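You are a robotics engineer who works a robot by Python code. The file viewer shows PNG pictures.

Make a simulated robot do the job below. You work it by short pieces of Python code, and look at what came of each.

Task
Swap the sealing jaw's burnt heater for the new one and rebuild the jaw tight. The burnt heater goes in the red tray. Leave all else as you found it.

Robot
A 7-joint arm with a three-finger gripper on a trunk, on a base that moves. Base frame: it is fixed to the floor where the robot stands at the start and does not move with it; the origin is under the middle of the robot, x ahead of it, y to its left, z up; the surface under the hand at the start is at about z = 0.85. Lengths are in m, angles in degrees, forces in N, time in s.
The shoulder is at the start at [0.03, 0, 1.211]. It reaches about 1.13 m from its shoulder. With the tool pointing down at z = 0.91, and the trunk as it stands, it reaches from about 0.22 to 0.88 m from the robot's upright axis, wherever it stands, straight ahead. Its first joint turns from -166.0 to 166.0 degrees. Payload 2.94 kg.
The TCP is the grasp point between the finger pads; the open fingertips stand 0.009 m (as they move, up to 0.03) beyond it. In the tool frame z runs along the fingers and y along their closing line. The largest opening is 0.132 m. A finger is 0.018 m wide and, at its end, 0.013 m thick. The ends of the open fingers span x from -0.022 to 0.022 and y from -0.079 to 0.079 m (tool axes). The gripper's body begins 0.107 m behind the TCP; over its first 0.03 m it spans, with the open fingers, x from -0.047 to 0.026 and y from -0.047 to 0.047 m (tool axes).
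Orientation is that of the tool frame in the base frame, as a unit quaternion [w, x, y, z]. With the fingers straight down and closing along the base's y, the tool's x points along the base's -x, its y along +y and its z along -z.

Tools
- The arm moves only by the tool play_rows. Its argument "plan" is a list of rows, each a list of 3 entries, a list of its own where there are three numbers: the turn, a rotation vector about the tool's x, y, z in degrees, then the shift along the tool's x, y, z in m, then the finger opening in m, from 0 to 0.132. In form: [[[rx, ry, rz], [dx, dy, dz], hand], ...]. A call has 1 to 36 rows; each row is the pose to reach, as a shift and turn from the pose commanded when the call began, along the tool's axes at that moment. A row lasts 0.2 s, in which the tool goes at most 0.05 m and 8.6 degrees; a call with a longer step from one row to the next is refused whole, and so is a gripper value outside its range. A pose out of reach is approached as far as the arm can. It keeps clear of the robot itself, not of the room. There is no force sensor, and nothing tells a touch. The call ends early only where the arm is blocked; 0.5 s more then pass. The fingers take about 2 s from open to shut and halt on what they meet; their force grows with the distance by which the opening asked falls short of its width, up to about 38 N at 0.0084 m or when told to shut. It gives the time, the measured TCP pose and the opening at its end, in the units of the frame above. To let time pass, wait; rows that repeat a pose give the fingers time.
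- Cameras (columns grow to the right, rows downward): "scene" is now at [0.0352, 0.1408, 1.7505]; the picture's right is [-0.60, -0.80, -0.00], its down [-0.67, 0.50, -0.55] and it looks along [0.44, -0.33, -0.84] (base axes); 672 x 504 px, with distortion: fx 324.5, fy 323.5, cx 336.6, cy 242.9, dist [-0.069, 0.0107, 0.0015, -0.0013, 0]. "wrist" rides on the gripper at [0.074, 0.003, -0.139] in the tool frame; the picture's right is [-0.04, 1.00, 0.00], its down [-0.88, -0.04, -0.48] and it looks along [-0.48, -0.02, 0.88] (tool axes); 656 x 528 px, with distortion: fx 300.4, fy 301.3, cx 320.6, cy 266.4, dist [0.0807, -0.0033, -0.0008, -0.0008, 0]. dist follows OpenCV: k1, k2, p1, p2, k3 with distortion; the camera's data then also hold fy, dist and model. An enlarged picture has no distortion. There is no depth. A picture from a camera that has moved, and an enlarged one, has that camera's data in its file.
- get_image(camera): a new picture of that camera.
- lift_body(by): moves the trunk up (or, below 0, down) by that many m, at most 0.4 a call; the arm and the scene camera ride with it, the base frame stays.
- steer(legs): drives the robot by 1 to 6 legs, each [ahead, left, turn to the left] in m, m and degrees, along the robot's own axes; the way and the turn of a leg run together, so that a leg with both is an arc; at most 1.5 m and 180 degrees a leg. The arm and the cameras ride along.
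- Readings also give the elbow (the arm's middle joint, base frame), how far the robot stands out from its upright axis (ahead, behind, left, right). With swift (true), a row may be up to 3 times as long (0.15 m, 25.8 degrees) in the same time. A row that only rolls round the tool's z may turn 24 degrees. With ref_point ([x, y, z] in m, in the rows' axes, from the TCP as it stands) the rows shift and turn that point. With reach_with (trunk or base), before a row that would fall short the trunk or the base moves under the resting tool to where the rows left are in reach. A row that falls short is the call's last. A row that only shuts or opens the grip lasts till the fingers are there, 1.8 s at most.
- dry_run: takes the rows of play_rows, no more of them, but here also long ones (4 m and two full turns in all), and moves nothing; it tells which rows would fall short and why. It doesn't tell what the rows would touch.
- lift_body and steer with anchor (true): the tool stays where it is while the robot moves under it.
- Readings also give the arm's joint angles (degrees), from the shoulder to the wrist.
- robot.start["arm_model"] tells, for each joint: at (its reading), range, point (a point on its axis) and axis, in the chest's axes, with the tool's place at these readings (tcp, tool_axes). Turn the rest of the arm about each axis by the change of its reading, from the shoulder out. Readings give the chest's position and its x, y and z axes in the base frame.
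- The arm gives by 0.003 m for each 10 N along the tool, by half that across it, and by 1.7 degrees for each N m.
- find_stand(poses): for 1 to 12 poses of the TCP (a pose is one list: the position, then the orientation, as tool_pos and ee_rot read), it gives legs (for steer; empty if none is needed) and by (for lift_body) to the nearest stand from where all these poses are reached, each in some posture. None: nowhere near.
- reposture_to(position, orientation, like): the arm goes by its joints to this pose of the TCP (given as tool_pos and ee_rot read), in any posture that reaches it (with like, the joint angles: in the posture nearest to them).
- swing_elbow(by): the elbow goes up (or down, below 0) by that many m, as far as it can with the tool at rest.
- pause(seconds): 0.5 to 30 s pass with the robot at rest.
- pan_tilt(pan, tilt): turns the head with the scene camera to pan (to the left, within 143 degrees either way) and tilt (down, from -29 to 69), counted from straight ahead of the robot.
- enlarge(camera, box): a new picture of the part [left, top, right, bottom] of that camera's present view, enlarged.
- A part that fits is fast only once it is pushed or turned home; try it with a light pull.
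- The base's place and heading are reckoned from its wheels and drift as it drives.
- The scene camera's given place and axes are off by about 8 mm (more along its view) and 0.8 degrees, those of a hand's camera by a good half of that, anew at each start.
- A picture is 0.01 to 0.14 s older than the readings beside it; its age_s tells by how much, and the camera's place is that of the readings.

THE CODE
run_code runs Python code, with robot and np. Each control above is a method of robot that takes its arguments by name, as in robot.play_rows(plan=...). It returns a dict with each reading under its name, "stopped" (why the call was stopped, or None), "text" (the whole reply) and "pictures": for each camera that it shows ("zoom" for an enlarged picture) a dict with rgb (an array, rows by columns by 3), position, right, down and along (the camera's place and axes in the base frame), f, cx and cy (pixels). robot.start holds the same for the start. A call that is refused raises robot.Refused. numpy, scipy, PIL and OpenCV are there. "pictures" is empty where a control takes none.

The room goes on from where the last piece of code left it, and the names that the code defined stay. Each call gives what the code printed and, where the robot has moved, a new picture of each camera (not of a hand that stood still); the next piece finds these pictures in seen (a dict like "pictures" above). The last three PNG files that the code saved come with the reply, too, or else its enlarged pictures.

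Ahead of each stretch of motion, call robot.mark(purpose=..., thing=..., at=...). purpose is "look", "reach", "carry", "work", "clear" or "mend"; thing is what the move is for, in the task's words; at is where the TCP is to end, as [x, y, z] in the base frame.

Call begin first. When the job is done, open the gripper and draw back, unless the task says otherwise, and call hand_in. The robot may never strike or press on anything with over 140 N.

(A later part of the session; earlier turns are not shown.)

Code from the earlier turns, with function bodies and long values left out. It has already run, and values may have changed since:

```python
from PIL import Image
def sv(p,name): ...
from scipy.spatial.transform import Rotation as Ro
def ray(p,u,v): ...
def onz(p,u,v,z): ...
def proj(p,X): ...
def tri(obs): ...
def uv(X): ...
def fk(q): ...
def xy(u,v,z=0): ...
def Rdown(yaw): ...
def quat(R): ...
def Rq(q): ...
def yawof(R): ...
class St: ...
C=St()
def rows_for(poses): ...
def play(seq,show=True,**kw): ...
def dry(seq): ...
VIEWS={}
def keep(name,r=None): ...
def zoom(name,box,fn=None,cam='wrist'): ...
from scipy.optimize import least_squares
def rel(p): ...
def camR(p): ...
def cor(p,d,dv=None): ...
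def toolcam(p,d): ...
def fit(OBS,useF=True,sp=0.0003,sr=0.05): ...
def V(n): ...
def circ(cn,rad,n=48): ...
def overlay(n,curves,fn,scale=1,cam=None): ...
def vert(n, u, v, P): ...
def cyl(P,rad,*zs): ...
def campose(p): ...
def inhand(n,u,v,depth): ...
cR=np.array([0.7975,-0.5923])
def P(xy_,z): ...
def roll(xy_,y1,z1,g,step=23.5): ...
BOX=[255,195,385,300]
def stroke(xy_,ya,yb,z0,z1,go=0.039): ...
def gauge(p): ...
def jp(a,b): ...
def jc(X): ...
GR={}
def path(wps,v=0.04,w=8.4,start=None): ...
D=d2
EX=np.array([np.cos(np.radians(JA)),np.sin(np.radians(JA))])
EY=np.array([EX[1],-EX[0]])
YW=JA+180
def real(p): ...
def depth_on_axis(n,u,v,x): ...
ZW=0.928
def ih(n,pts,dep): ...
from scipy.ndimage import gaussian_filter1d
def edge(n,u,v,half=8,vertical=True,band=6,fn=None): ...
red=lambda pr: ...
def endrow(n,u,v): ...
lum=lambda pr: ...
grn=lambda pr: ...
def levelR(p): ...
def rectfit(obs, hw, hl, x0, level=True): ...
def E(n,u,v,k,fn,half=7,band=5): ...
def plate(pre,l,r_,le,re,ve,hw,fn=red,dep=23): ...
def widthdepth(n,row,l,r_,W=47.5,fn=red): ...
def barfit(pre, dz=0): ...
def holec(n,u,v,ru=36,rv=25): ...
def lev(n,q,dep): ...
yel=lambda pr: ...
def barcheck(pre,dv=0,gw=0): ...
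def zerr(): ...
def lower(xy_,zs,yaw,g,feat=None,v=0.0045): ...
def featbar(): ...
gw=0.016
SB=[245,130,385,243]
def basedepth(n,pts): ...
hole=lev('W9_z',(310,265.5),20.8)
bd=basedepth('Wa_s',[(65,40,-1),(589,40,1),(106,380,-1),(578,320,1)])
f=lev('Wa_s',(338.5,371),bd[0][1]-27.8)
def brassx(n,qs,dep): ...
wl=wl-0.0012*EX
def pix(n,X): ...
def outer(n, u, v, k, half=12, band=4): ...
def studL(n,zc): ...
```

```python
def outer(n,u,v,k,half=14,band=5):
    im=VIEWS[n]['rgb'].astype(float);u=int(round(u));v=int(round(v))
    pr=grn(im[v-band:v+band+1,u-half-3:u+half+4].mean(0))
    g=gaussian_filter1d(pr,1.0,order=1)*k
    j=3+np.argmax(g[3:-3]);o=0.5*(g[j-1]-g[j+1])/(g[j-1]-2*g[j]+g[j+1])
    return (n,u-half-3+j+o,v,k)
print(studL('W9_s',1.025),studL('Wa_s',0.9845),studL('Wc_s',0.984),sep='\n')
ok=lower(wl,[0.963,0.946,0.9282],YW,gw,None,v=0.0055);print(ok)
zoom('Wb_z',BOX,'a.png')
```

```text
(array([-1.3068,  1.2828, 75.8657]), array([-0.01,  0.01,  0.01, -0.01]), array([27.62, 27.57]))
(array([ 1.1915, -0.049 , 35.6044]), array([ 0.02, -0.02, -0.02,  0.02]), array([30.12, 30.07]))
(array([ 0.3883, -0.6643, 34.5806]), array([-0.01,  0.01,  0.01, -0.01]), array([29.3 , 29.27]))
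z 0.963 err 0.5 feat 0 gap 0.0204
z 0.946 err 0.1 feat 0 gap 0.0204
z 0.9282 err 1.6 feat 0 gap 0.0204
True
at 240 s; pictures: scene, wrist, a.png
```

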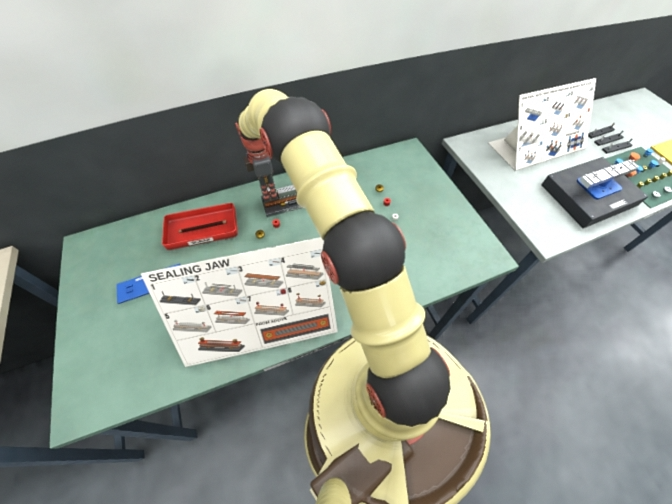

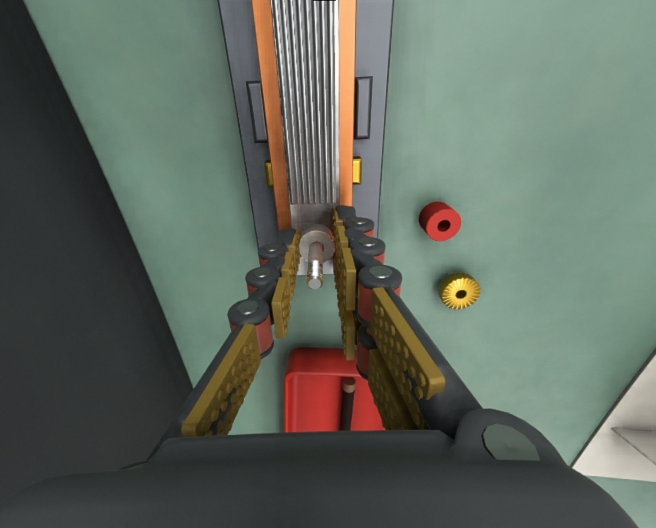

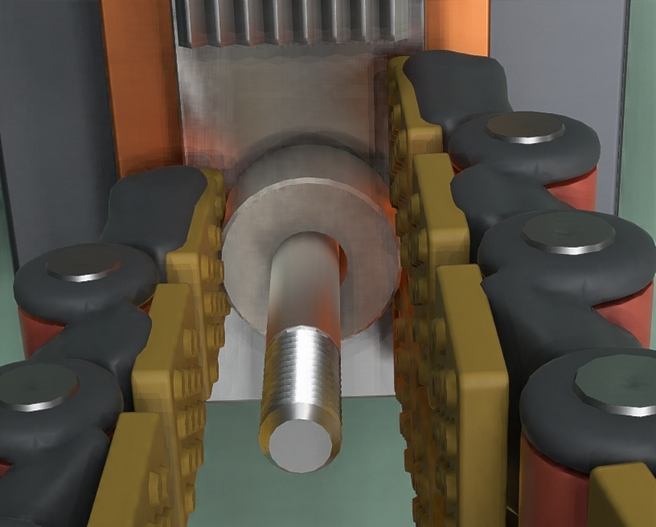

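```python
def outerv(n,u,v,half=16,band=12):
    im=VIEWS[n]['rgb'].astype(float);u=int(round(u));v=int(round(v))
    pr=grn(im[v-half-3:v+half+4,u-band:u+band+1].mean(1))
    g=-gaussian_filter1d(pr,1.0,order=1)
    j=3+np.argmax(g[3:-3]);o=0.5*(g[j-1]-g[j+1])/(g[j-1]-2*g[j]+g[j+1])
    return (u,v-half-3+j+o)
def studR(n,zc,off=29.0,xs_=(22,8)):
    dep=(zc-0.8669)*1e3
    ob=[outer(n,*pix(n,[x,k*44.2,dep]),k) for x in xs_ for k in (-1,1)]
    s_=least_squares(lambda x:[lev(n,(u,v),x[1])[1]-x[0]-k*44.2 for _,u,v,k in ob],[0,dep])
    y,dep=s_.x
    xs=[lev(n,outerv(n,*pix(n,[29,y+k*30,dep+16])),dep+17)[0] for k in (-1,1)]
    return np.array([np.mean(xs)-off,y,dep-82]),np.round(s_.fun,2),np.round(xs,2)
print(studR('W5_e',0.928),studR('R2_e',0.9492))
robot.mark(purpose='clear',thing='left white spacer',at=list(map(float,P(wl,0.99))))
play([(C.p.copy(),YW,0.035)],show=False)
zoom('Wd_z',BOX,'c.png')
t=GR['whR']['p']
robot.mark(purpose='reach',thing='right white spacer',at=list(map(float,t)))
r=play(path([(P(wl,0.99),YW,0.035,0.025),(P(jp(0.03,-0.05),0.995),YW,0.035,0.045),(P(jp(-0.23,-0.175),0.945),YW,0.035,0.045),(P(t,0.912),YW,0.035,0.03),(t,YW,0.035,0.013)])+[(t,YW,gw)])
zoom('We_z',BOX,'a.png')
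wr=cR+0.0*EX
robot.mark(purpose='carry',thing='right white spacer',at=list(map(float,P(wr,ZW))))
r=play(path([(P(t,0.91),YW,gw,0.02),(P(jp(-0.17,-0.06),1.0),YW,gw),(P(wr,1.003),YW,gw,0.025),(P(wr,0.987),YW,gw,0.01)]))
zoom('Wf_z',BOX);zoom('Wf_s',SB,'b.png');print(studR('Wf_s',0.987))
```

```text
(array([ -0.1038,   0.5422, -20.6948]), array([-0.01,  0.  ,  0.01, -0.  ]), array([28.9 , 28.89])) (array([-0.3859, -0.7883,  0.284 ]), array([ 0.03,  0.03, -0.03, -0.03]), array([28.71, 28.51]))
t 246.4 cmd [ 0.5713 -0.6701  0.8808] 251.68 err mm [ 1.9 -0.5  1.8] rot [-0.04  0.25  0.09] gap 0.0203 J [45.3, 31.3, 32.8, 80.3, -0.2, 35.5, -117.0] trunk -0.275
t 249.3 cmd [ 0.7975 -0.5923  0.987 ] 251.68 err mm [ 2.4 -1.7  0.3] rot [0.12 0.23 0.18] gap 0.0203 J [28.6, 43.3, 19.1, 59.3, 0.0, 58.1, -100.4] trunk -0.275
(array([-2.029 ,  0.6668, 37.5729]), array([ 0.03,  0.02, -0.03, -0.02]), array([26.98, 26.96]))
at 249 s; pictures: scene, wrist, c.png, a.png, b.png
```

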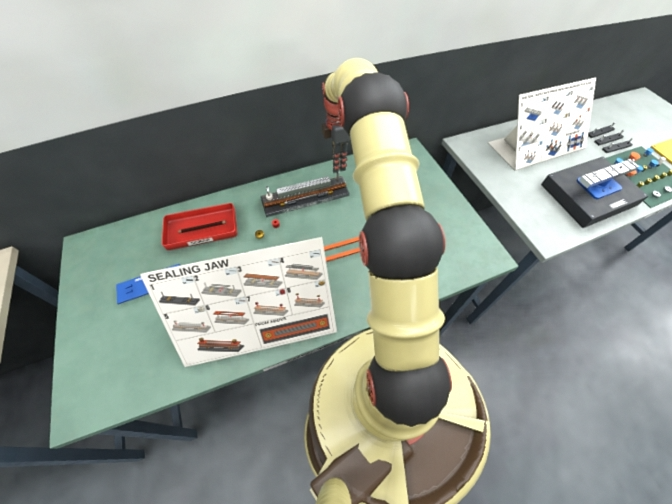

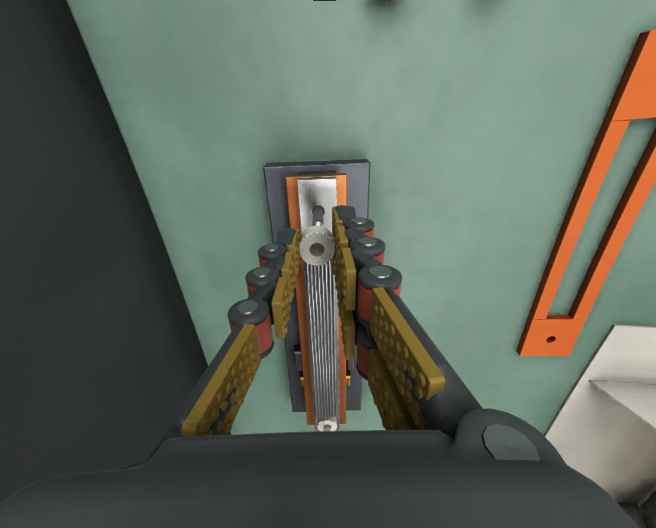

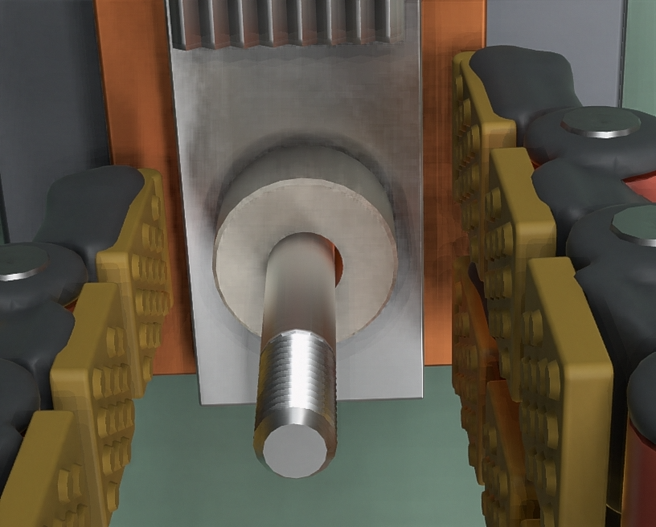

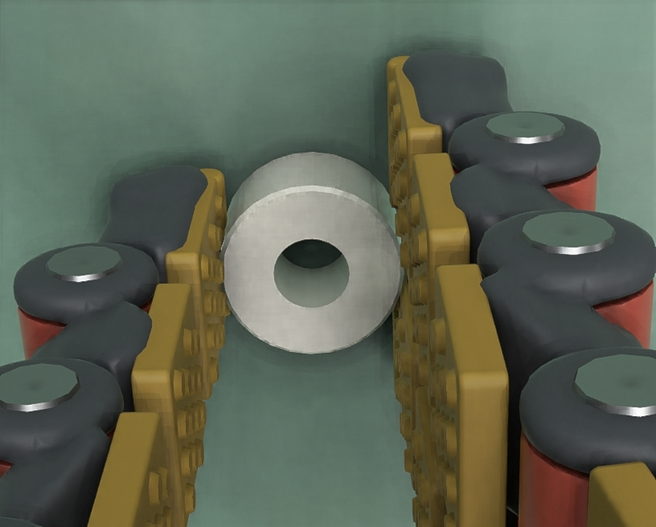

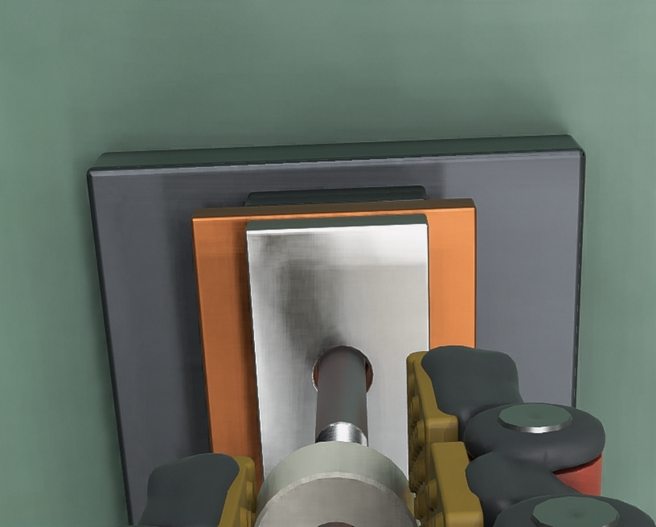

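```python
hole=lev('Wf_z',(311.5,273),21.3);print(hole)
wr=wr+0.0010*EX-0.0006*EY
r=play([(P(wr,0.985),YW,gw),(P(wr,0.984),YW,gw)])
zoom('Wg_s',SB,'b.png');s_=studR('Wg_s',0.984,29.5);print(s_,s_[0]-hole)
if np.linalg.norm((s_[0]-hole)[:2])<0.7:
    ok=lower(wr,[0.963,0.946,0.9285],YW,gw,None,v=0.0055);print(ok)
    zoom('Wh_z',BOX,'a.png')
```

```text
[-1.4454  0.0931 21.3   ]
t 250.1 cmd [ 0.7972 -0.5912  0.984 ] 251.68 err mm [ 1.4 -1.2  0.1] rot [0.12 0.23 0.18] gap 0.0203 J [28.6, 43.2, 19.4, 59.7, 0.0, 57.7, -100.4] trunk -0.275
(array([-2.1494, -1.096 , 34.9243]), array([ 0.01,  0.01, -0.01, -0.01]), array([27.35, 27.35])) [-0.704  -1.1891 13.6243]
at 250 s; pictures: scene, wrist, b.png
```

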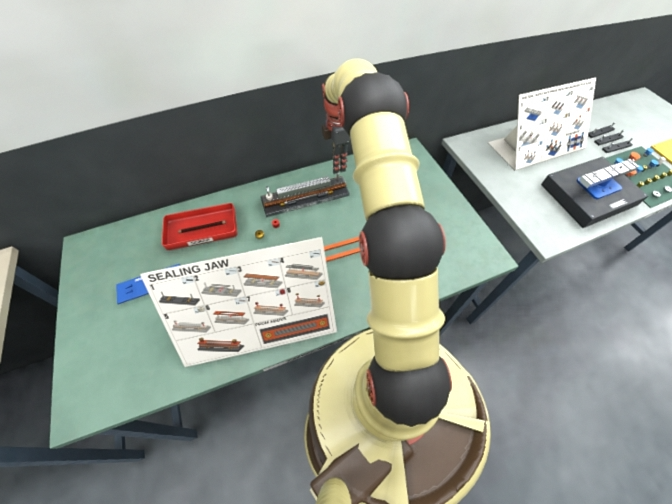

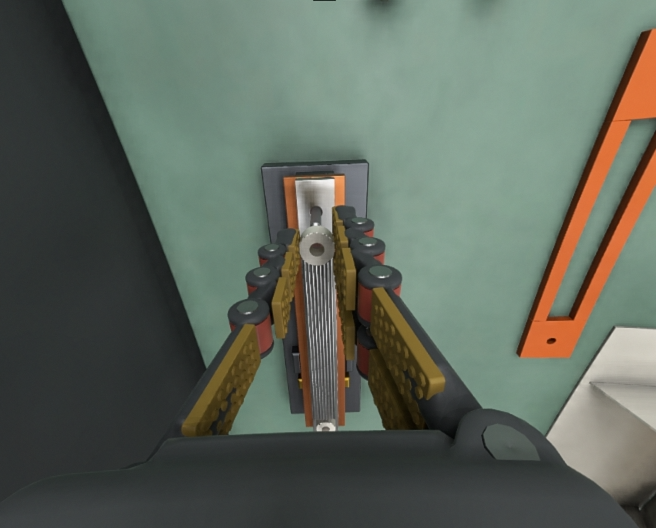

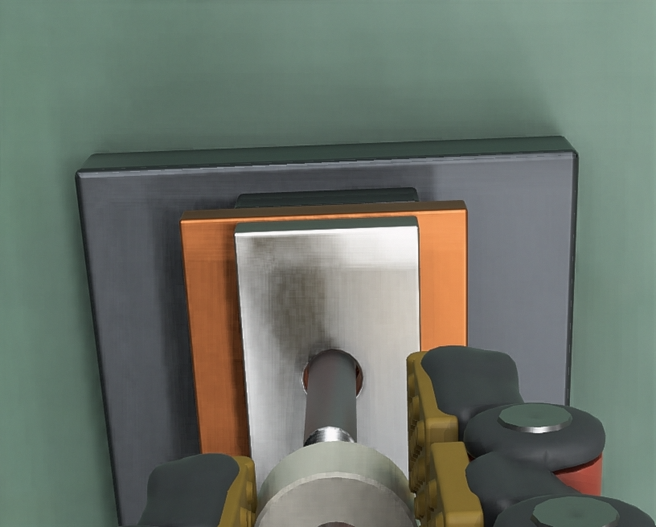

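```python
wr=wr+0.0005*EX+0.0009*EY
play([(P(wr,0.984),YW,gw)],show=False)
zoom('Wg_s',SB,'b.png');s_=studR('Wg_s',0.984,29.5);print(s_,s_[0]-hole)
if np.linalg.norm((s_[0]-hole)[:2])<1.0:
    ok=lower(wr,[0.966,0.948,0.9285],YW,gw,None,v=0.0055);print(ok)
    zoom('Wh_z',BOX,'a.png')
```

```text
(array([-1.6151, -0.7361, 34.7655]), array([ 0.  ,  0.01, -0.  , -0.01]), array([27.89, 27.88])) [-0.1698 -0.8292 13.4655]
z 0.966 err 8.5 feat 0 gap 0.0203
False
at 252 s; pictures: scene, wrist, b.png, a.png
```

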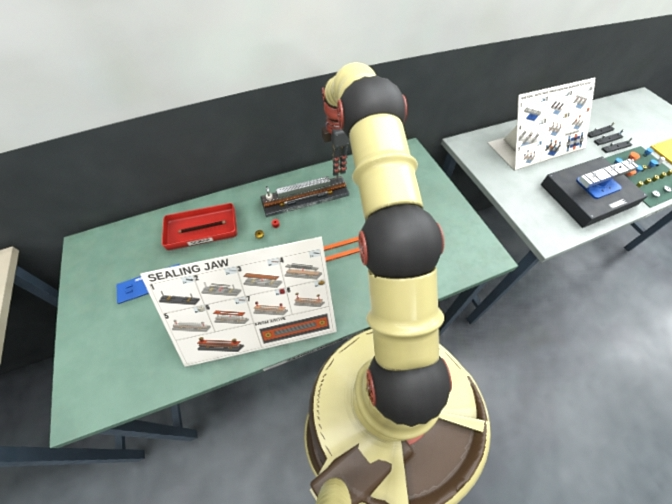

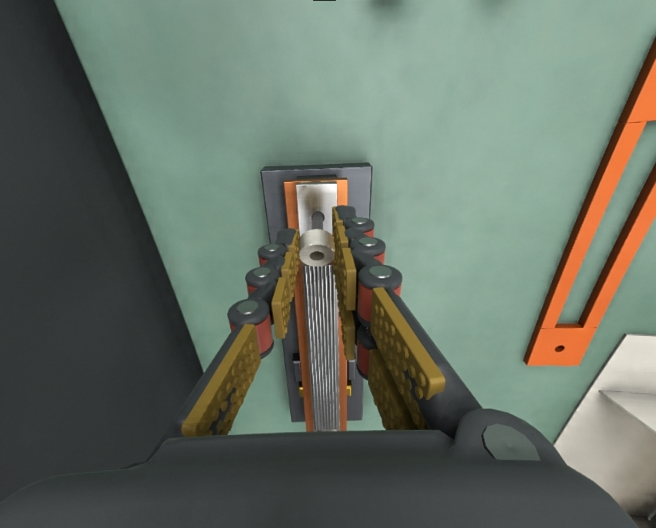

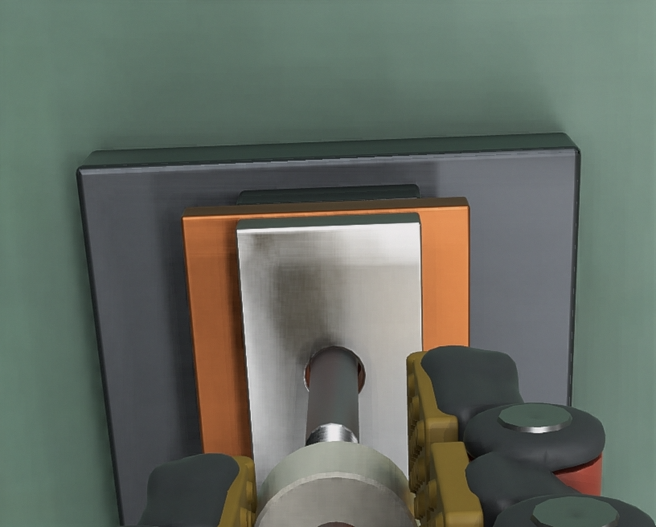

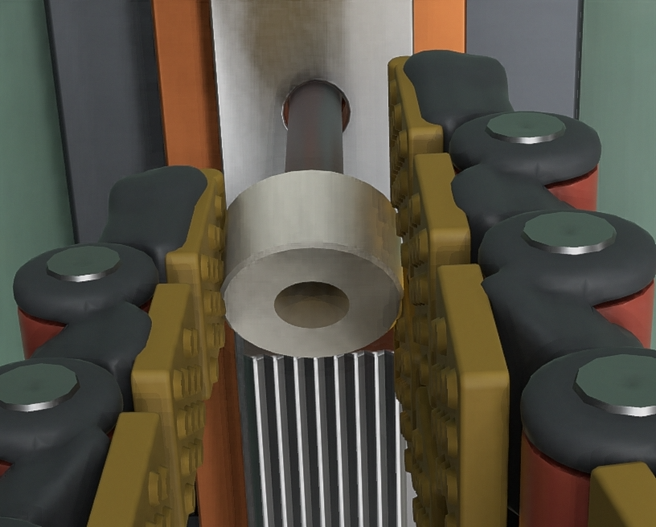

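```python
zoom('Wh_s',SB);print(studR('Wh_s',0.9745,29.5))
t=jp(-0.205,-0.02)
robot.mark(purpose='mend',thing='right white spacer',at=list(map(float,P(t,0.8835))))
r=play(path([(P(wr,0.995),YW,gw,0.012),(P(jp(-0.195,-0.018),0.985),YW,gw,0.03),(P(t,0.905),YW,gw,0.035),(P(t,0.8835),YW,gw,0.007)]))
zoom('Wi_z',BOX,'a.png')
```

```text
(array([-2.9583,  0.0837, 24.7502]), array([ 0.  ,  0.01, -0.  , -0.01]), array([26.54, 26.54]))
t 254.4 cmd [ 0.7532 -0.6624  0.8835] 251.68 err mm [0.8 0.2 0.6] rot [0.03 0.16 0.18] gap 0.0203 J [35.0, 49.8, 22.1, 57.7, -0.1, 50.2, -106.8] trunk -0.275
at 254 s; pictures: scene, wrist, a.png
```

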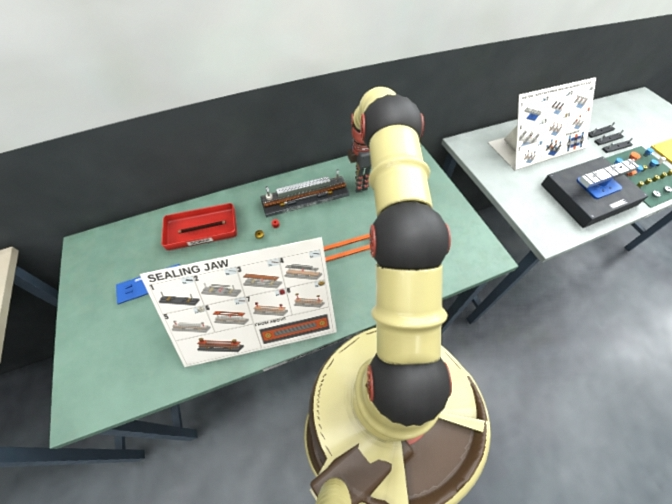

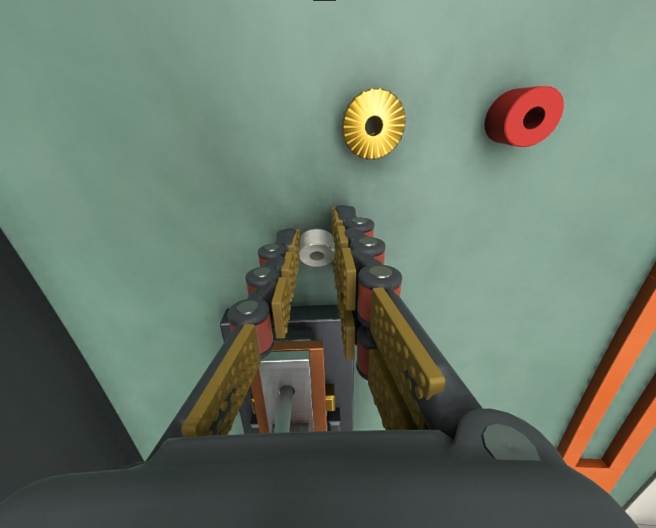

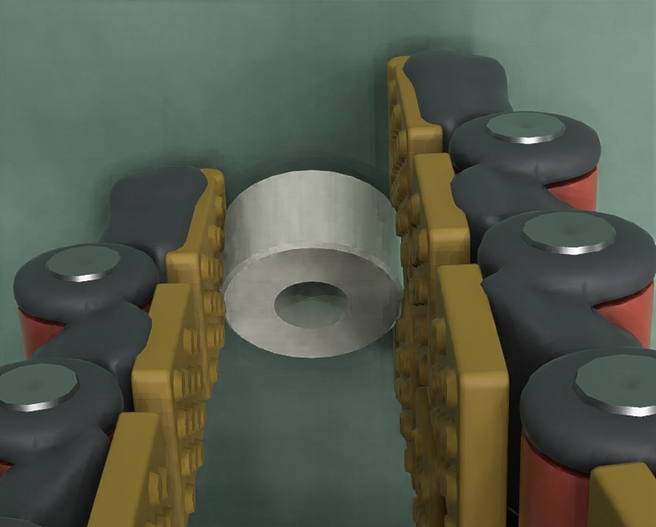

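```python
r=play([(P(t,0.8825),YW,gw),(P(t,0.8825),YW,0.034),(P(t,0.8812),YW,0.034)])
zoom('Wj_z',BOX,'a.png')
```

```text
t 256.1 cmd [ 0.7532 -0.6624  0.8812] 251.68 err mm [ 1.6 -1.8 -0.3] rot [0.05 0.32 0.09] gap 0.0334 J [35.0, 50.2, 22.0, 57.4, 0.0, 50.3, -106.8] trunk -0.275
at 256 s; pictures: scene, wrist, a.png
```

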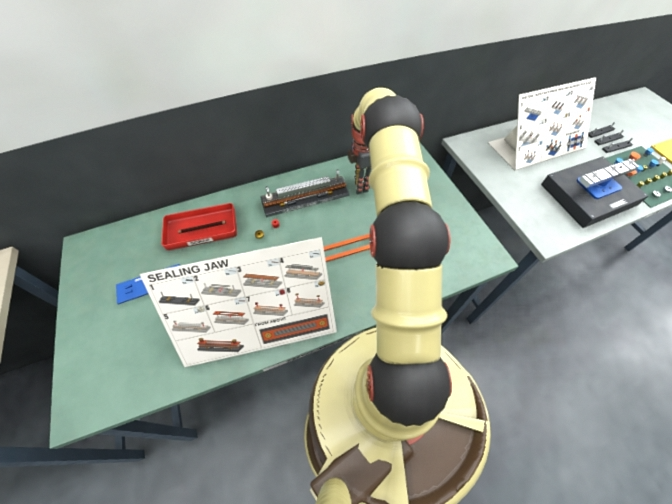

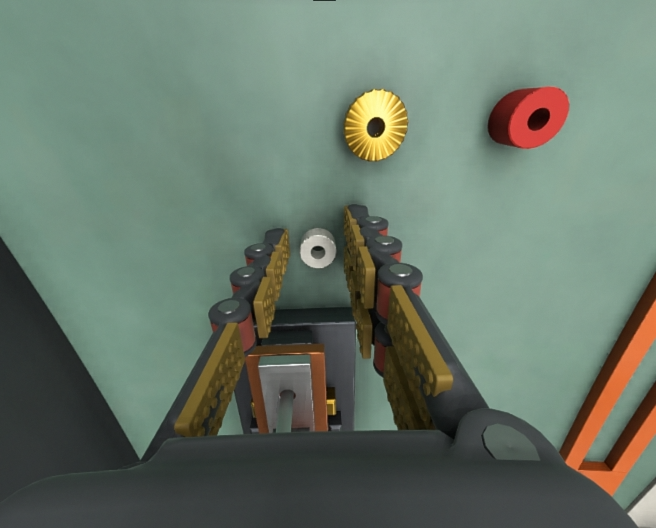

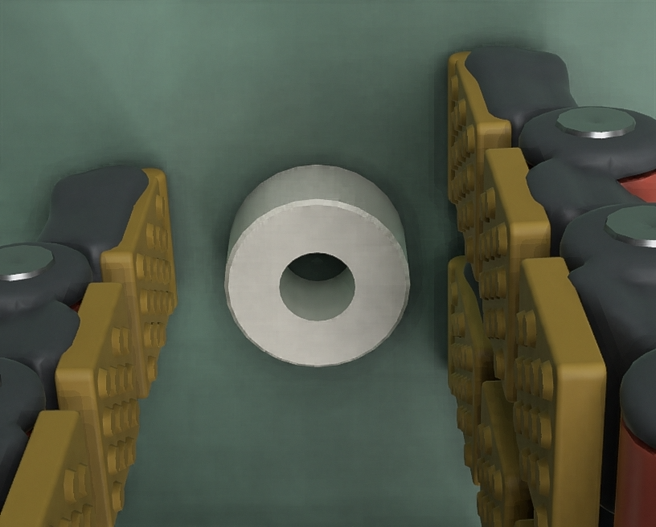

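```python
t=t+0.0023*EX-0.0006*EY
r=play([(P(t,0.8812),YW,0.031),(P(t,0.8812),YW,0.0)])
zoom('Wk_z',BOX,'a.png')
from scipy.ndimage import map_coordinates
def cylfit(n,x0,R,H,rh,show=None,ch=0.4):
    im=VIEWS[n]['rgb'].astype(float);cam=toolcam(VIEWS[n],D);x=np.array(x0,float)
    def pts(x):
        a1=np.radians(np.linspace(125,235,15));a2=np.radians(np.linspace(-55,55,15));a3=np.radians(np.linspace(0,360,24,endpoint=False))
        out=[]
        for a,r_,z in ((a1,R,x[2]+ch),(a2,R,x[2]+H-ch),(a3,rh,x[2])):
            Pq=np.stack([x[0]+r_*np.cos(a),x[1]+r_*np.sin(a),z+0*a],1);Q=np.stack([x[0]+(r_+.1)*np.cos(a),x[1]+(r_+.1)*np.sin(a),z+0*a],1)
            p=proj(cam,Pq/1e3);q=proj(cam,Q/1e3)-p;out.append((p,q/np.linalg.norm(q,axis=1)[:,None]))
        return np.vstack([o[0] for o in out]),np.vstack([o[1] for o in out])
    for half in (9,4,2.5):
        p,nn=pts(x);s_=np.arange(-half-3,half+3.01,0.25);m=[]
        for pi,ni in zip(p,nn):
            q=pi+s_[:,None]*ni
            pr=np.stack([map_coordinates(im[...,c_],[q[:,1],q[:,0]],order=1) for c_ in range(3)],1)
            g=np.linalg.norm(gaussian_filter1d(pr,3,axis=0,order=1),axis=1);g[np.abs(s_)>half]=0
            m.append(pi+s_[np.argmax(g)]*ni)
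        m=np.array(m)
        so=least_squares(lambda x:((pts(x)[0]-m)*nn).sum(1),x,loss='soft_l1',f_scale=0.5);x=so.x
    return np.round(x,2),[round(float(np.mean(so.fun[a:b])),2) for a,b in ((0,15),(15,30),(30,54))],round(float(np.std(so.fun)),2)
for n in ['W3_z','W4_z','W7_z','W8_z','We_z','Wk_z']: print(n,cylfit(n,[-0.7,0,21],10.6,12,4.45))
```

```text
t 257.4 cmd [ 0.7534 -0.66    0.8812] 251.68 err mm [ 2.3 -1.4 -0.7] rot [0.14 0.39 0.09] gap 0.0205 J [34.8, 50.1, 22.1, 57.5, 0.0, 50.3, -106.6] trunk -0.275
W3_z (array([-0.13, -0.2 , 19.16]), [-0.05, -0.19, 0.6], 0.61)
W4_z (array([-0.15, -0.2 , 19.22]), [-0.03, -0.2, 0.61], 0.66)
W7_z (array([ 0.63, -0.2 , 19.23]), [0.22, -0.25, 0.66], 0.75)
W8_z (array([ 0.24, -0.19, 19.68]), [0.01, -0.14, 0.61], 0.59)
We_z (array([-0.59, -0.04, 19.34]), [-0.06, -0.19, 0.64], 0.58)
Wk_z (array([ 0.92, -0.21, 18.24]), [-0.08, -0.29, 0.56], 0.71)
at 257 s; pictures: scene, wrist, a.png
```

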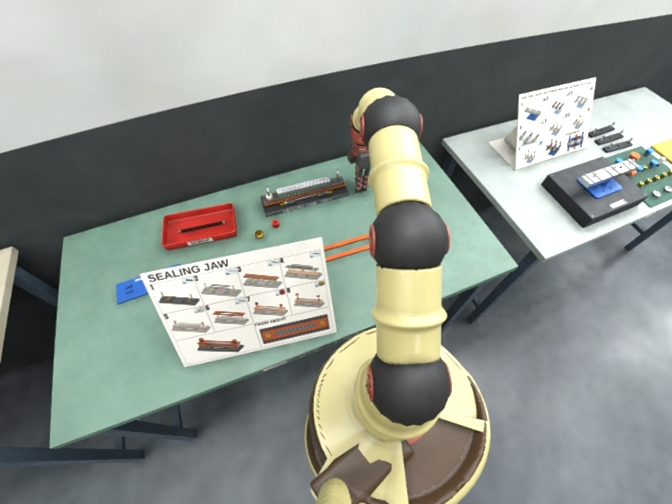

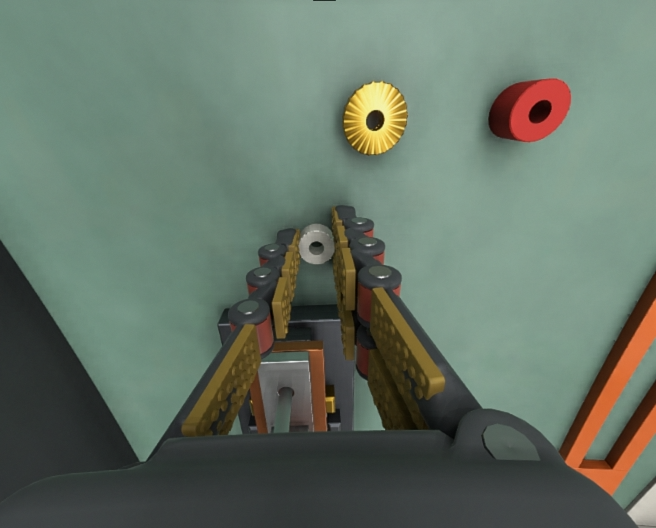

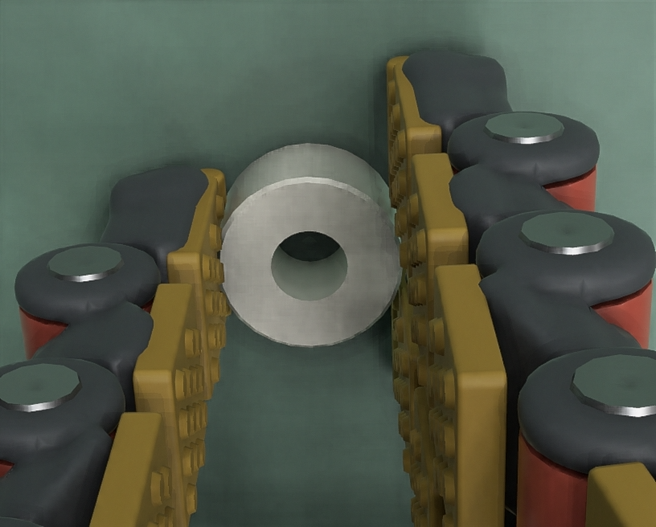

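```python
HB=np.array([0.40,-0.15,31.7])
def measure(side,hb,tag='m'):
    zoom(tag+'_s',SB,'b.png')
    s_=(studR(tag+'_s',C.p[2],29.5) if side=='R' else studL(tag+'_s',C.p[2]))
    e=s_[0]-levelR(VIEWS[tag+'_s'])@hb
    print('stud-hole',np.round(e,2),s_[1],s_[2]);return e
def shift(e,gain=0.85): return -(e[0]*EX+e[1]*EY)*gain/1e3
def servo(side,hb,g,tol=0.38,n=3,yaw=None):
    yaw=yaw or C.yaw
    e=measure(side,hb)
    for i in range(n):
        if np.linalg.norm(e[:2])<tol: break
        dz=-max(0,min(e[2]-2.0,3))/1e3
        play([(C.p+np.r_[shift(e),dz],yaw,g)],show=False);e=measure(side,hb)
    return e
wr=wr+0.0018*EX
robot.mark(purpose='carry',thing='right white spacer',at=list(map(float,P(wr,ZW))))
r=play(path([(P(t,0.91),YW,0,0.02),(P(jp(-0.185,-0.012),0.99),YW,0,0.035),(P(wr,0.998),YW,0,0.02),(P(wr,0.984),YW,0,0.007)]))
e=servo('R',HB,0)
```

```text
t 260.0 cmd [ 0.7988 -0.5893  0.984 ] 251.68 err mm [ 1.1 -0.5  0.4] rot [0.14 0.39 0.09] gap 0.0205 J [28.4, 43.2, 19.5, 59.6, 0.0, 57.7, -100.2] trunk -0.275
stud-hole [ 0.75 -1.24  2.62] [ 0.02  0.01 -0.02 -0.01] [30.63 30.61]
stud-hole [0.05 0.13 2.38] [ 0.03  0.02 -0.03 -0.02] [29.95 29.9 ]
at 260 s; pictures: scene, wrist, b.png
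```

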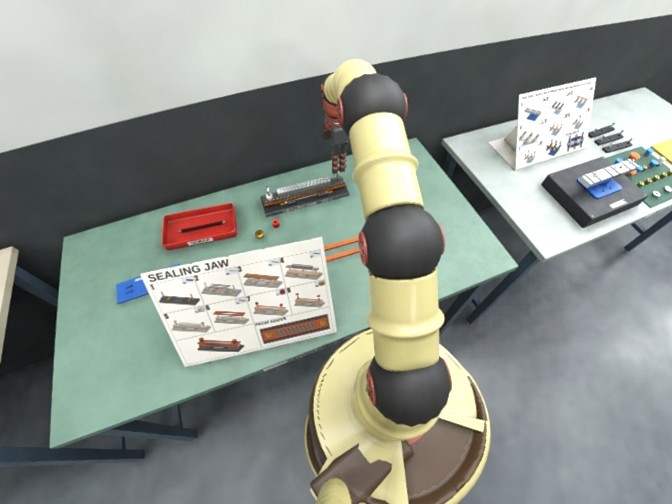

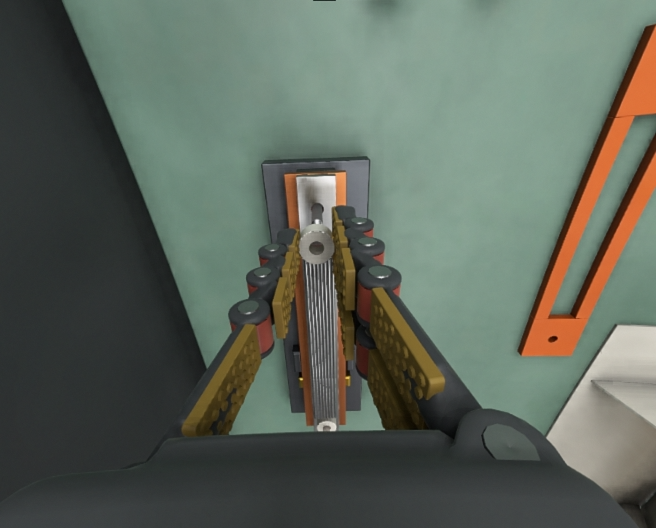

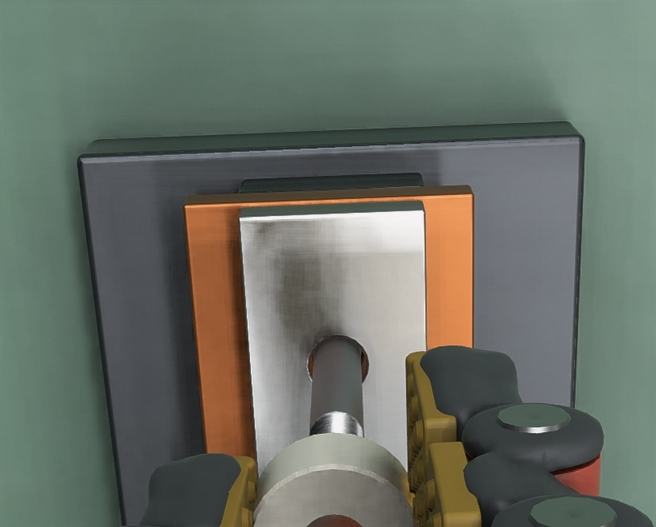

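```python
def enter(side,hb,e,g=0,d=4.5):
    p0=C.p.copy();dz=(e[2]+d)/1e3
    play([(p0-[0,0,dz*k/3],C.yaw,g) for k in (1,2,3)],show=False)
    e2=measure(side,hb);return e2[2]<-d+1.3
ok=enter('R',HB,e);zoom('Wl_z',BOX,'c.png');print(ok,cylfit('Wl_z',[0.9,0,18.3],10.6,12,4.45))
if ok:
    ok=lower(C.p[:2].copy(),[0.961,0.944,0.9272],YW,0,None,v=0.0055);print(ok)
    zoom('Wm_z',BOX,'a.png')
```

```text
stud-hole [-0.74  0.63 -0.77] [ 0.01  0.03 -0.01 -0.03] [29.29 29.26]
False (array([ 1.01, -0.16, 17.96]), [0.16, -0.25, 0.57], 0.74)
at 261 s; pictures: scene, wrist, b.png, c.png
```

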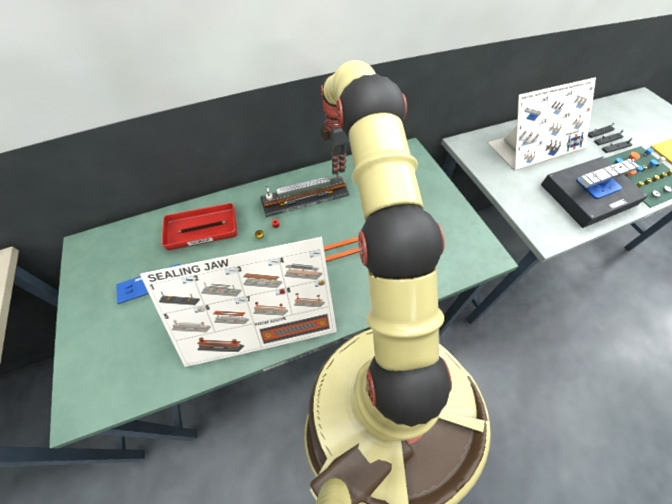

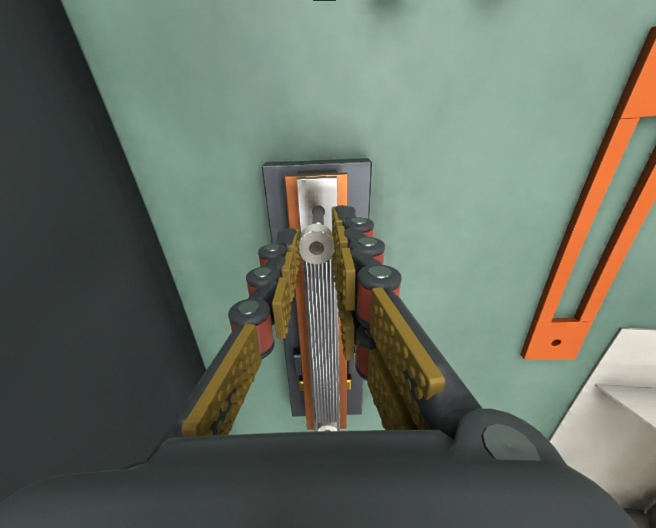

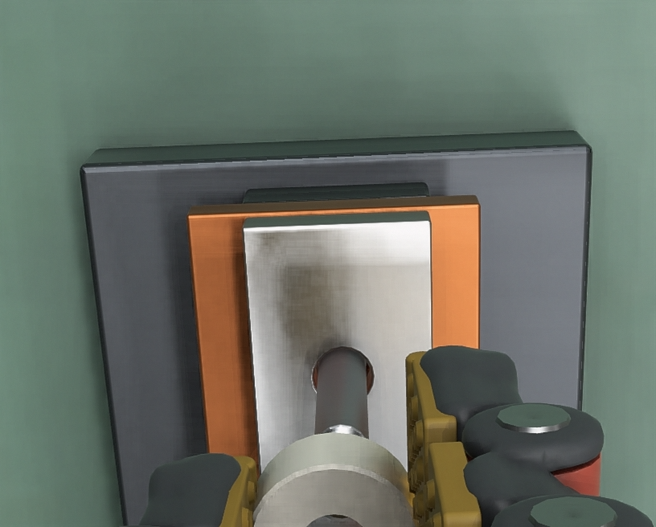

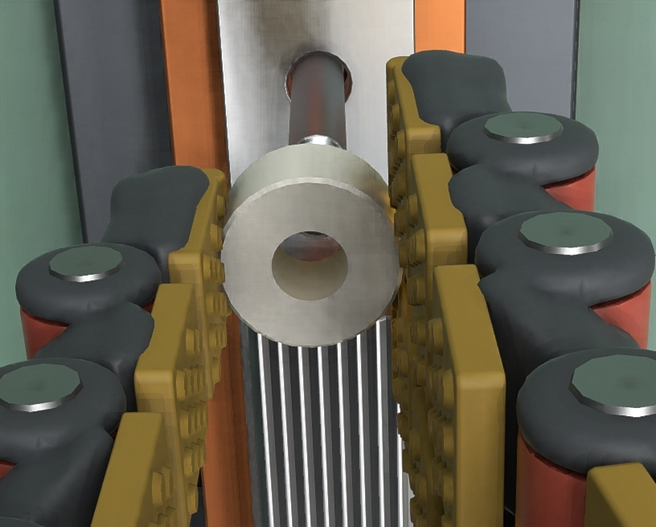

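```python
e=np.array([-0.74,0.63,-0.77])
robot.mark(purpose='mend',thing='right white spacer',at=list(map(float,P(C.p,ZW))))
p0=C.p.copy()
play([(p0+np.r_[shift(e,0.5),0.0015],YW,0),(p0+np.r_[shift(e,1.2),0.0015],YW,0)],show=False)
e=measure('R',HB);zoom('Wl_z',BOX,'c.png')
```

```text
stud-hole [-1.06  0.49 -0.99] [ 0.01  0.02 -0.01 -0.02] [28.96 28.92]
at 262 s; pictures: scene, wrist, b.png, c.png
```

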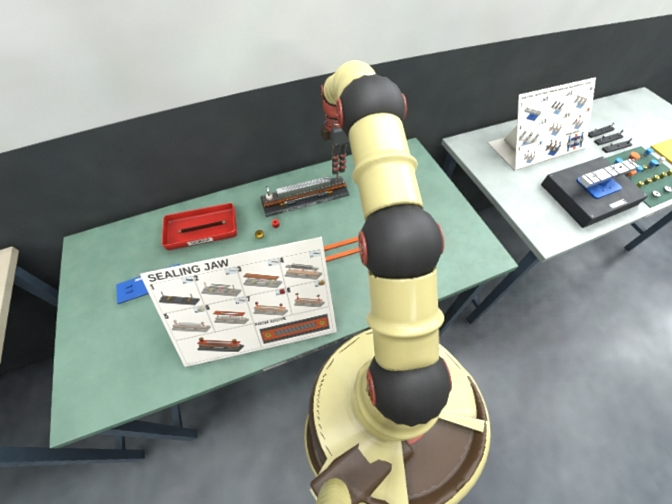

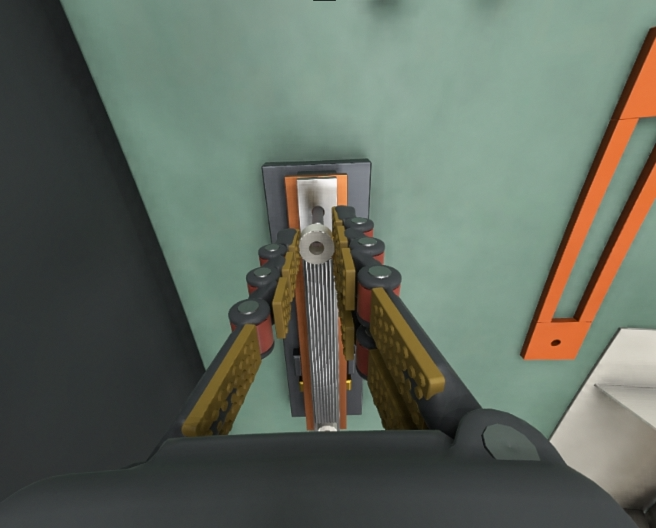

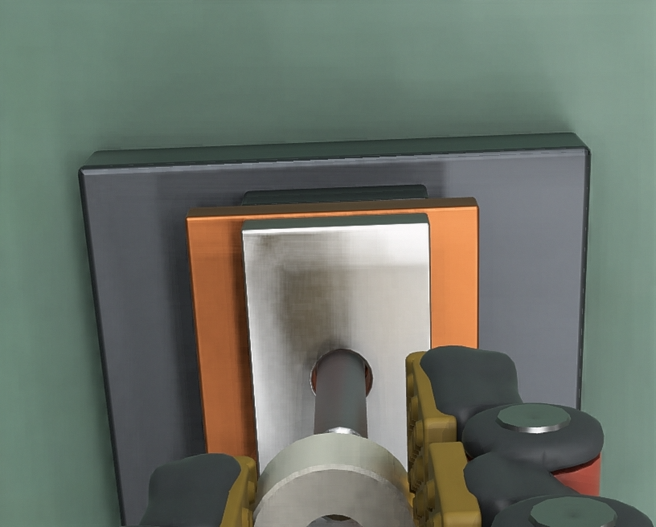

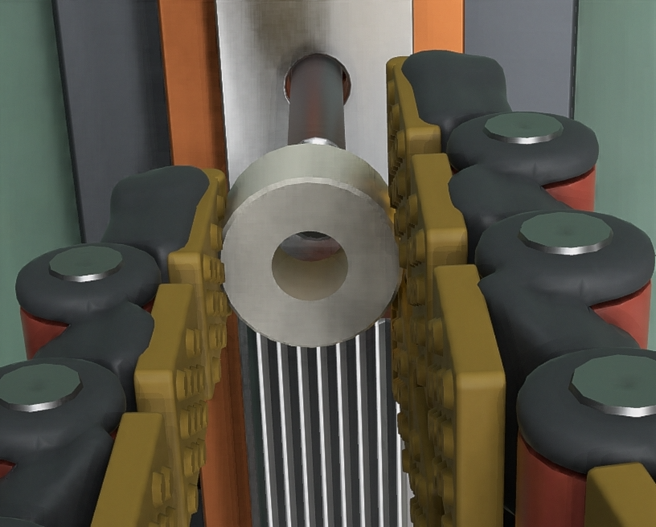

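```python
p=zoom('Wn_z',[265,195,370,280])
cam=toolcam(p,D);L=levelR(p);s_=studR('m_s',C.p[2],29.5)[0];print(s_,Ro.from_matrix(L).as_rotvec(degrees=True),C.last['text'])
def cl(x,y,z,r_,L=np.eye(3)): return (circ([x,y,z],r_)@L)/1e3
cur=[cl(s_[0],s_[1],s_[2],2.9,L),cl(s_[0],s_[1],s_[2]+15,4,L),cl(s_[0],s_[1],s_[2]+54.2,4.7,L),cl(0.4,-.15,19.7,4.5),cl(0.4,-.15,31.7,4.5)]
overlay('Wn_z',cur,'a.png',2,cam)
im=Image.open('a.png').crop((380,60,900,800));im.save('a.png')
Image.fromarray(p['rgb']).crop((190,140,450,420)).resize((1040,1120),Image.BICUBIC).save('b.png')
```

```text
[-0.5588  0.5462 30.7093] [-0.3795  0.186   0.0006] clock: 261.7
tool_pos: [0.8009, -0.5919, 0.9803]
ee_rot: [-0.003, -0.586, 0.81, 0.002]
finger_gap: 0.0205
joint angles: [28.3, 43.9, 19.4, 59.0, -0.3, 57.7, -100.0]
elbow: [0.4726, -0.4106, 1.4377]
joints allow a turn about the tool's z of: [270.0, -70.0]
trunk travel left (down, up): [-0.275, 0.265]
robot x, y, heading: [0.1111, -0.2331, 0.3]
stands out: [0.755, 0.29, 0.27, 0.449]
chest position: [0.1175, -0.2373, 1.2136]
chest axes: [[1.0, -0.0019, -0.0051], [0.0019, 1.0, 0.0022], [0.0051, -0.0022, 1.0]]
head pan, tilt: [-36.9, 56.5]
at 262 s; pictures: a.png, b.png
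```

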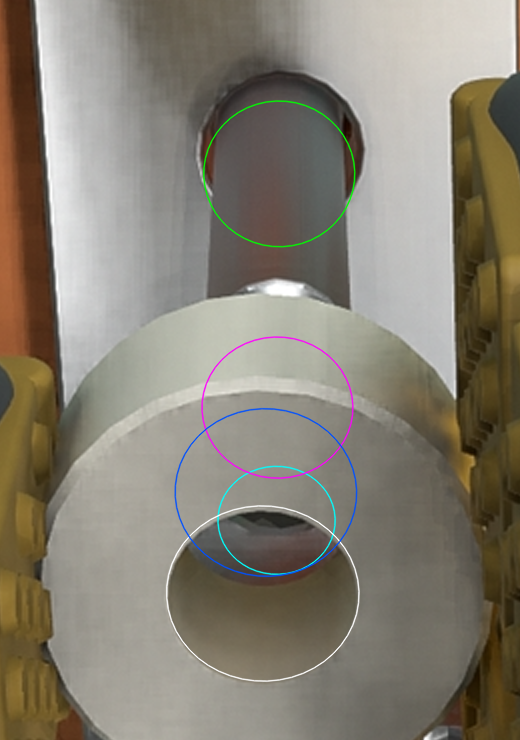

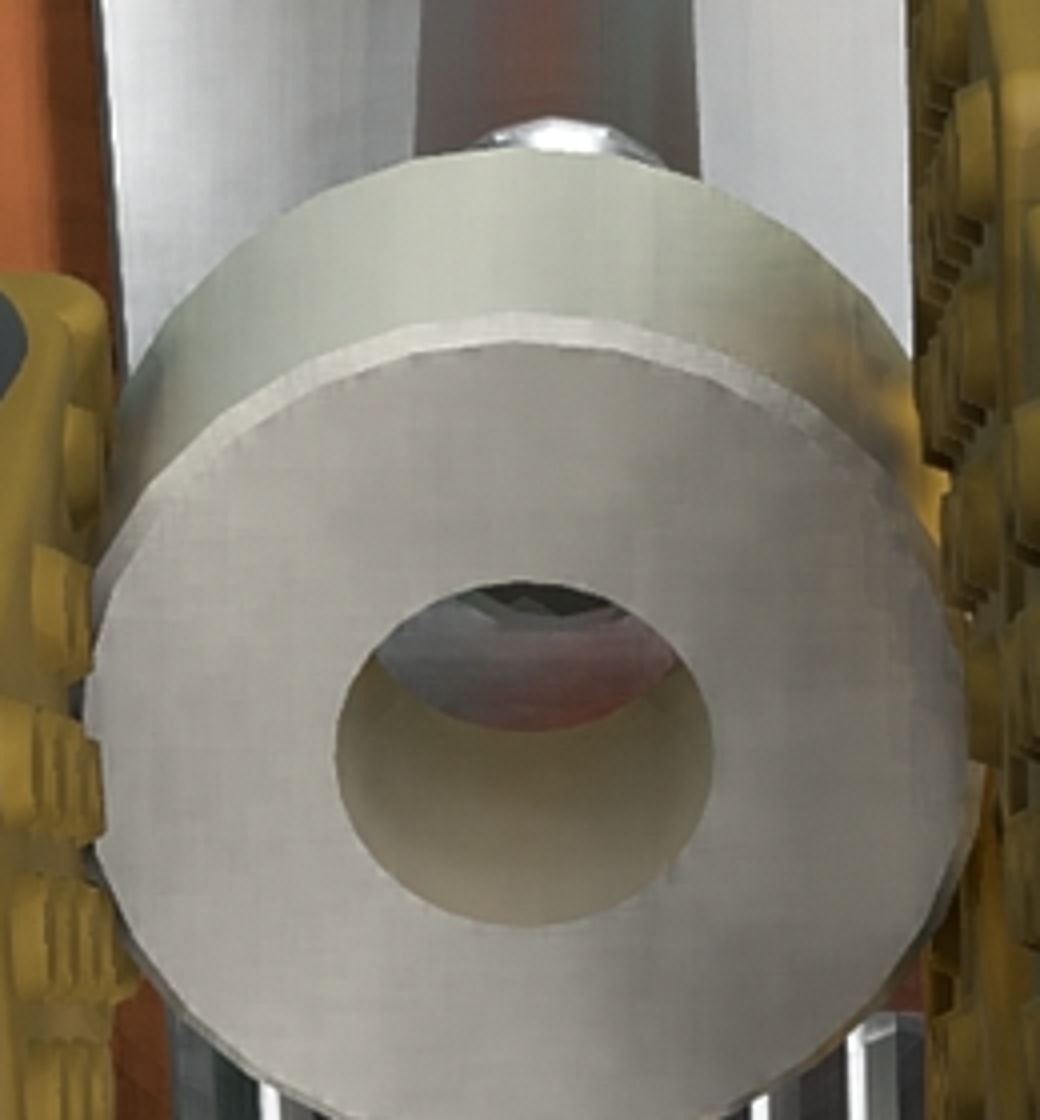

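```python
n='m_s';dep=s_[2]+82
for k in (-1,1):
    q=pix(n,[29,k*30,dep+16]);print(q,outerv(n,*q),pix(n,[29,k*30,dep]))
    im=VIEWS[n]['rgb'].astype(float);u=int(q[0]);pr=im[125:175,u-12:u+13].mean(1);print(np.round(grn(pr),2))
q=pix('W5_e',[29,-30,61+16]);print(q,outerv('W5_e',*q))
print('bar hole',lev('Wn_z',((196+365)/4+190,(70+ (70+ 165))/4+30),dep-27.8), lev('m_s',(341.5,378),dep-27.8))
print('Wf',lev('Wf_s',(343,373),119.6-27.8),'Wg',lev('Wg_s',(335,375),116.8-27.8))
```

```text
[167.5255 162.6711] (168, np.float64(161.95461095692676)) [157.307  178.9167]
[2.67 2.67 2.66 2.66 2.66 2.66 2.66 2.66 2.65 2.64 2.62 2.61 2.62 2.62 2.61 2.61 2.61 2.6  2.6  2.59 2.59 2.58 2.55 2.46 2.43 2.43 2.44 2.46 2.48
 2.48 2.49 2.49 2.51 2.51 2.51 2.48 2.45 2.35 2.27 2.2  2.21 2.36 2.48 2.46 2.46 2.45 2.39 2.29 2.27 2.25]
[495.5854 149.2834] (496, np.float64(148.7678835164495)) [504.3296 164.8049]
[2.62 2.62 2.62 2.62 2.61 2.61 2.6  2.59 2.58 2.58 2.5  2.47 2.49 2.51 2.53 2.54 2.54 2.55 2.56 2.56 2.56 2.56 2.55 2.51 2.4  2.28 2.25 2.4  2.44
 2.44 2.42 2.47 2.48 2.46 2.41 2.4  2.41 2.42 2.42 2.42 2.43 2.43 2.43 2.43 2.43 2.42 2.43 2.43 2.43 2.43]
[128.3774 171.0239] (128, np.float64(169.89717885080222))
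bar hole [ 0.7885  0.7412 84.9093] [ 1.0583  0.7638 84.9093]
Wf [-0.6101  0.9047 91.8   ] Wg [ 0.0267 -0.4928 89.    ]
at 262 s; pictures: none, as the robot has not moved
```

```python
def darkline(n,u,v,half=22,band=12):
    im=VIEWS[n]['rgb'].astype(float);u=int(round(u));v=int(round(v))
    pr=grn(im[v-half-3:v+half+4,u-band:u+band+1].mean(1))
    g=-gaussian_filter1d(pr,1.0,order=1)
    ch=im[v-half-3:v+half+4,u-band:u+band+1].mean(1);ch=(ch[:,1]-ch[:,2])/ch.sum(1)
    g=-gaussian_filter1d(ch,1.3,order=1)   # green (bench, mirrored end face) to the blue-grey top
    j=3+np.argmax(g[3:-3]);o=0.5*(g[j-1]-g[j+1])/(g[j-1]-2*g[j]+g[j+1])
    return (u,v-half-3+j+o)
def studR(n,zc,off=None,xs_=(22,8)):
    dep=(zc-0.8669)*1e3
    ob=[outer(n,*pix(n,[x,k*44.2,dep]),k) for x in xs_ for k in (-1,1)]
    s_=least_squares(lambda x:[lev(n,(u,v),x[1])[1]-x[0]-k*44.2 for _,u,v,k in ob],[0,dep])
    y,dep=s_.x
    qs=[darkline(n,*pix(n,[29,y+k*32,dep])) for k in (-1,1)]
    xs=[lev(n,q,dep+0.5)[0] for q in qs]
    return np.array([np.mean(xs)-OFFR,y,dep-82]),np.round(s_.fun,2),np.round(np.r_[xs,qs[0][1],qs[1][1]],2)
OFFR=29
for n,z in [('W5_e',.928),('R2_e',.9492),('Wf_s',.987),('Wg_s',.984),('m_s',.98)]: print(n,studR(n,z))
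print(lev('W5_z',(313,456),-20.7),lev('R2_z',(302,353),0.3))
```

```text
W5_e (array([ -0.0488,   0.5422, -20.6948]), array([-0.01,  0.  ,  0.01, -0.  ]), array([ 28.86,  29.04, 195.96, 176.3 ]))
R2_e (array([-0.3315, -0.7883,  0.284 ]), array([ 0.03,  0.03, -0.03, -0.03]), array([ 28.73,  28.61, 167.31, 151.94]))
Wf_s (array([ 0.531 ,  0.6668, 37.5729]), array([ 0.03,  0.02, -0.03, -0.02]), array([ 29.5 ,  29.56, 166.19, 151.1 ]))
Wg_s (array([ 1.448 , -0.7361, 34.7655]), array([ 0.  ,  0.01, -0.  , -0.01]), array([ 30.46,  30.43, 163.88, 149.26]))
m_s (array([ 2.4272,  0.543 , 30.7399]), array([ 0.02,  0.03, -0.02, -0.03]), array([ 31.39,  31.46, 164.32, 148.8 ]))
[ -0.4884   0.4819 -20.7   ] [-0.8652 -0.7625  0.3   ]
at 262 s; pictures: none, as the robot has not moved
```

```python
OFFR=29.5
def measure(side,hb,tag='m'):
    zoom(tag+'_s',SB,'b.png')
    s_=(studR(tag+'_s',C.p[2]) if side=='R' else studL(tag+'_s',C.p[2]))
    e=s_[0]-levelR(VIEWS[tag+'_s'])@hb
    print('stud-hole',np.round(e,2),s_[1],s_[2]);return e
p0=C.p.copy();d_=np.r_[-0.0032*EX+0.0003*EY,0]
play([(p0+d_*0.6,YW,0),(p0+d_-[0,0,0.001],YW,0)],show=False)
e=measure('R',HB);zoom('Wl_z',BOX,'c.png');print(C.p)
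```

```text
stud-hole [-0.18 -0.35 -4.19] [ 0.01  0.01 -0.01 -0.01] [ 29.71  29.75 176.33 160.71]
[ 0.7985 -0.5923  0.977 ]
at 263 s; pictures: scene, wrist, b.png, c.png
```

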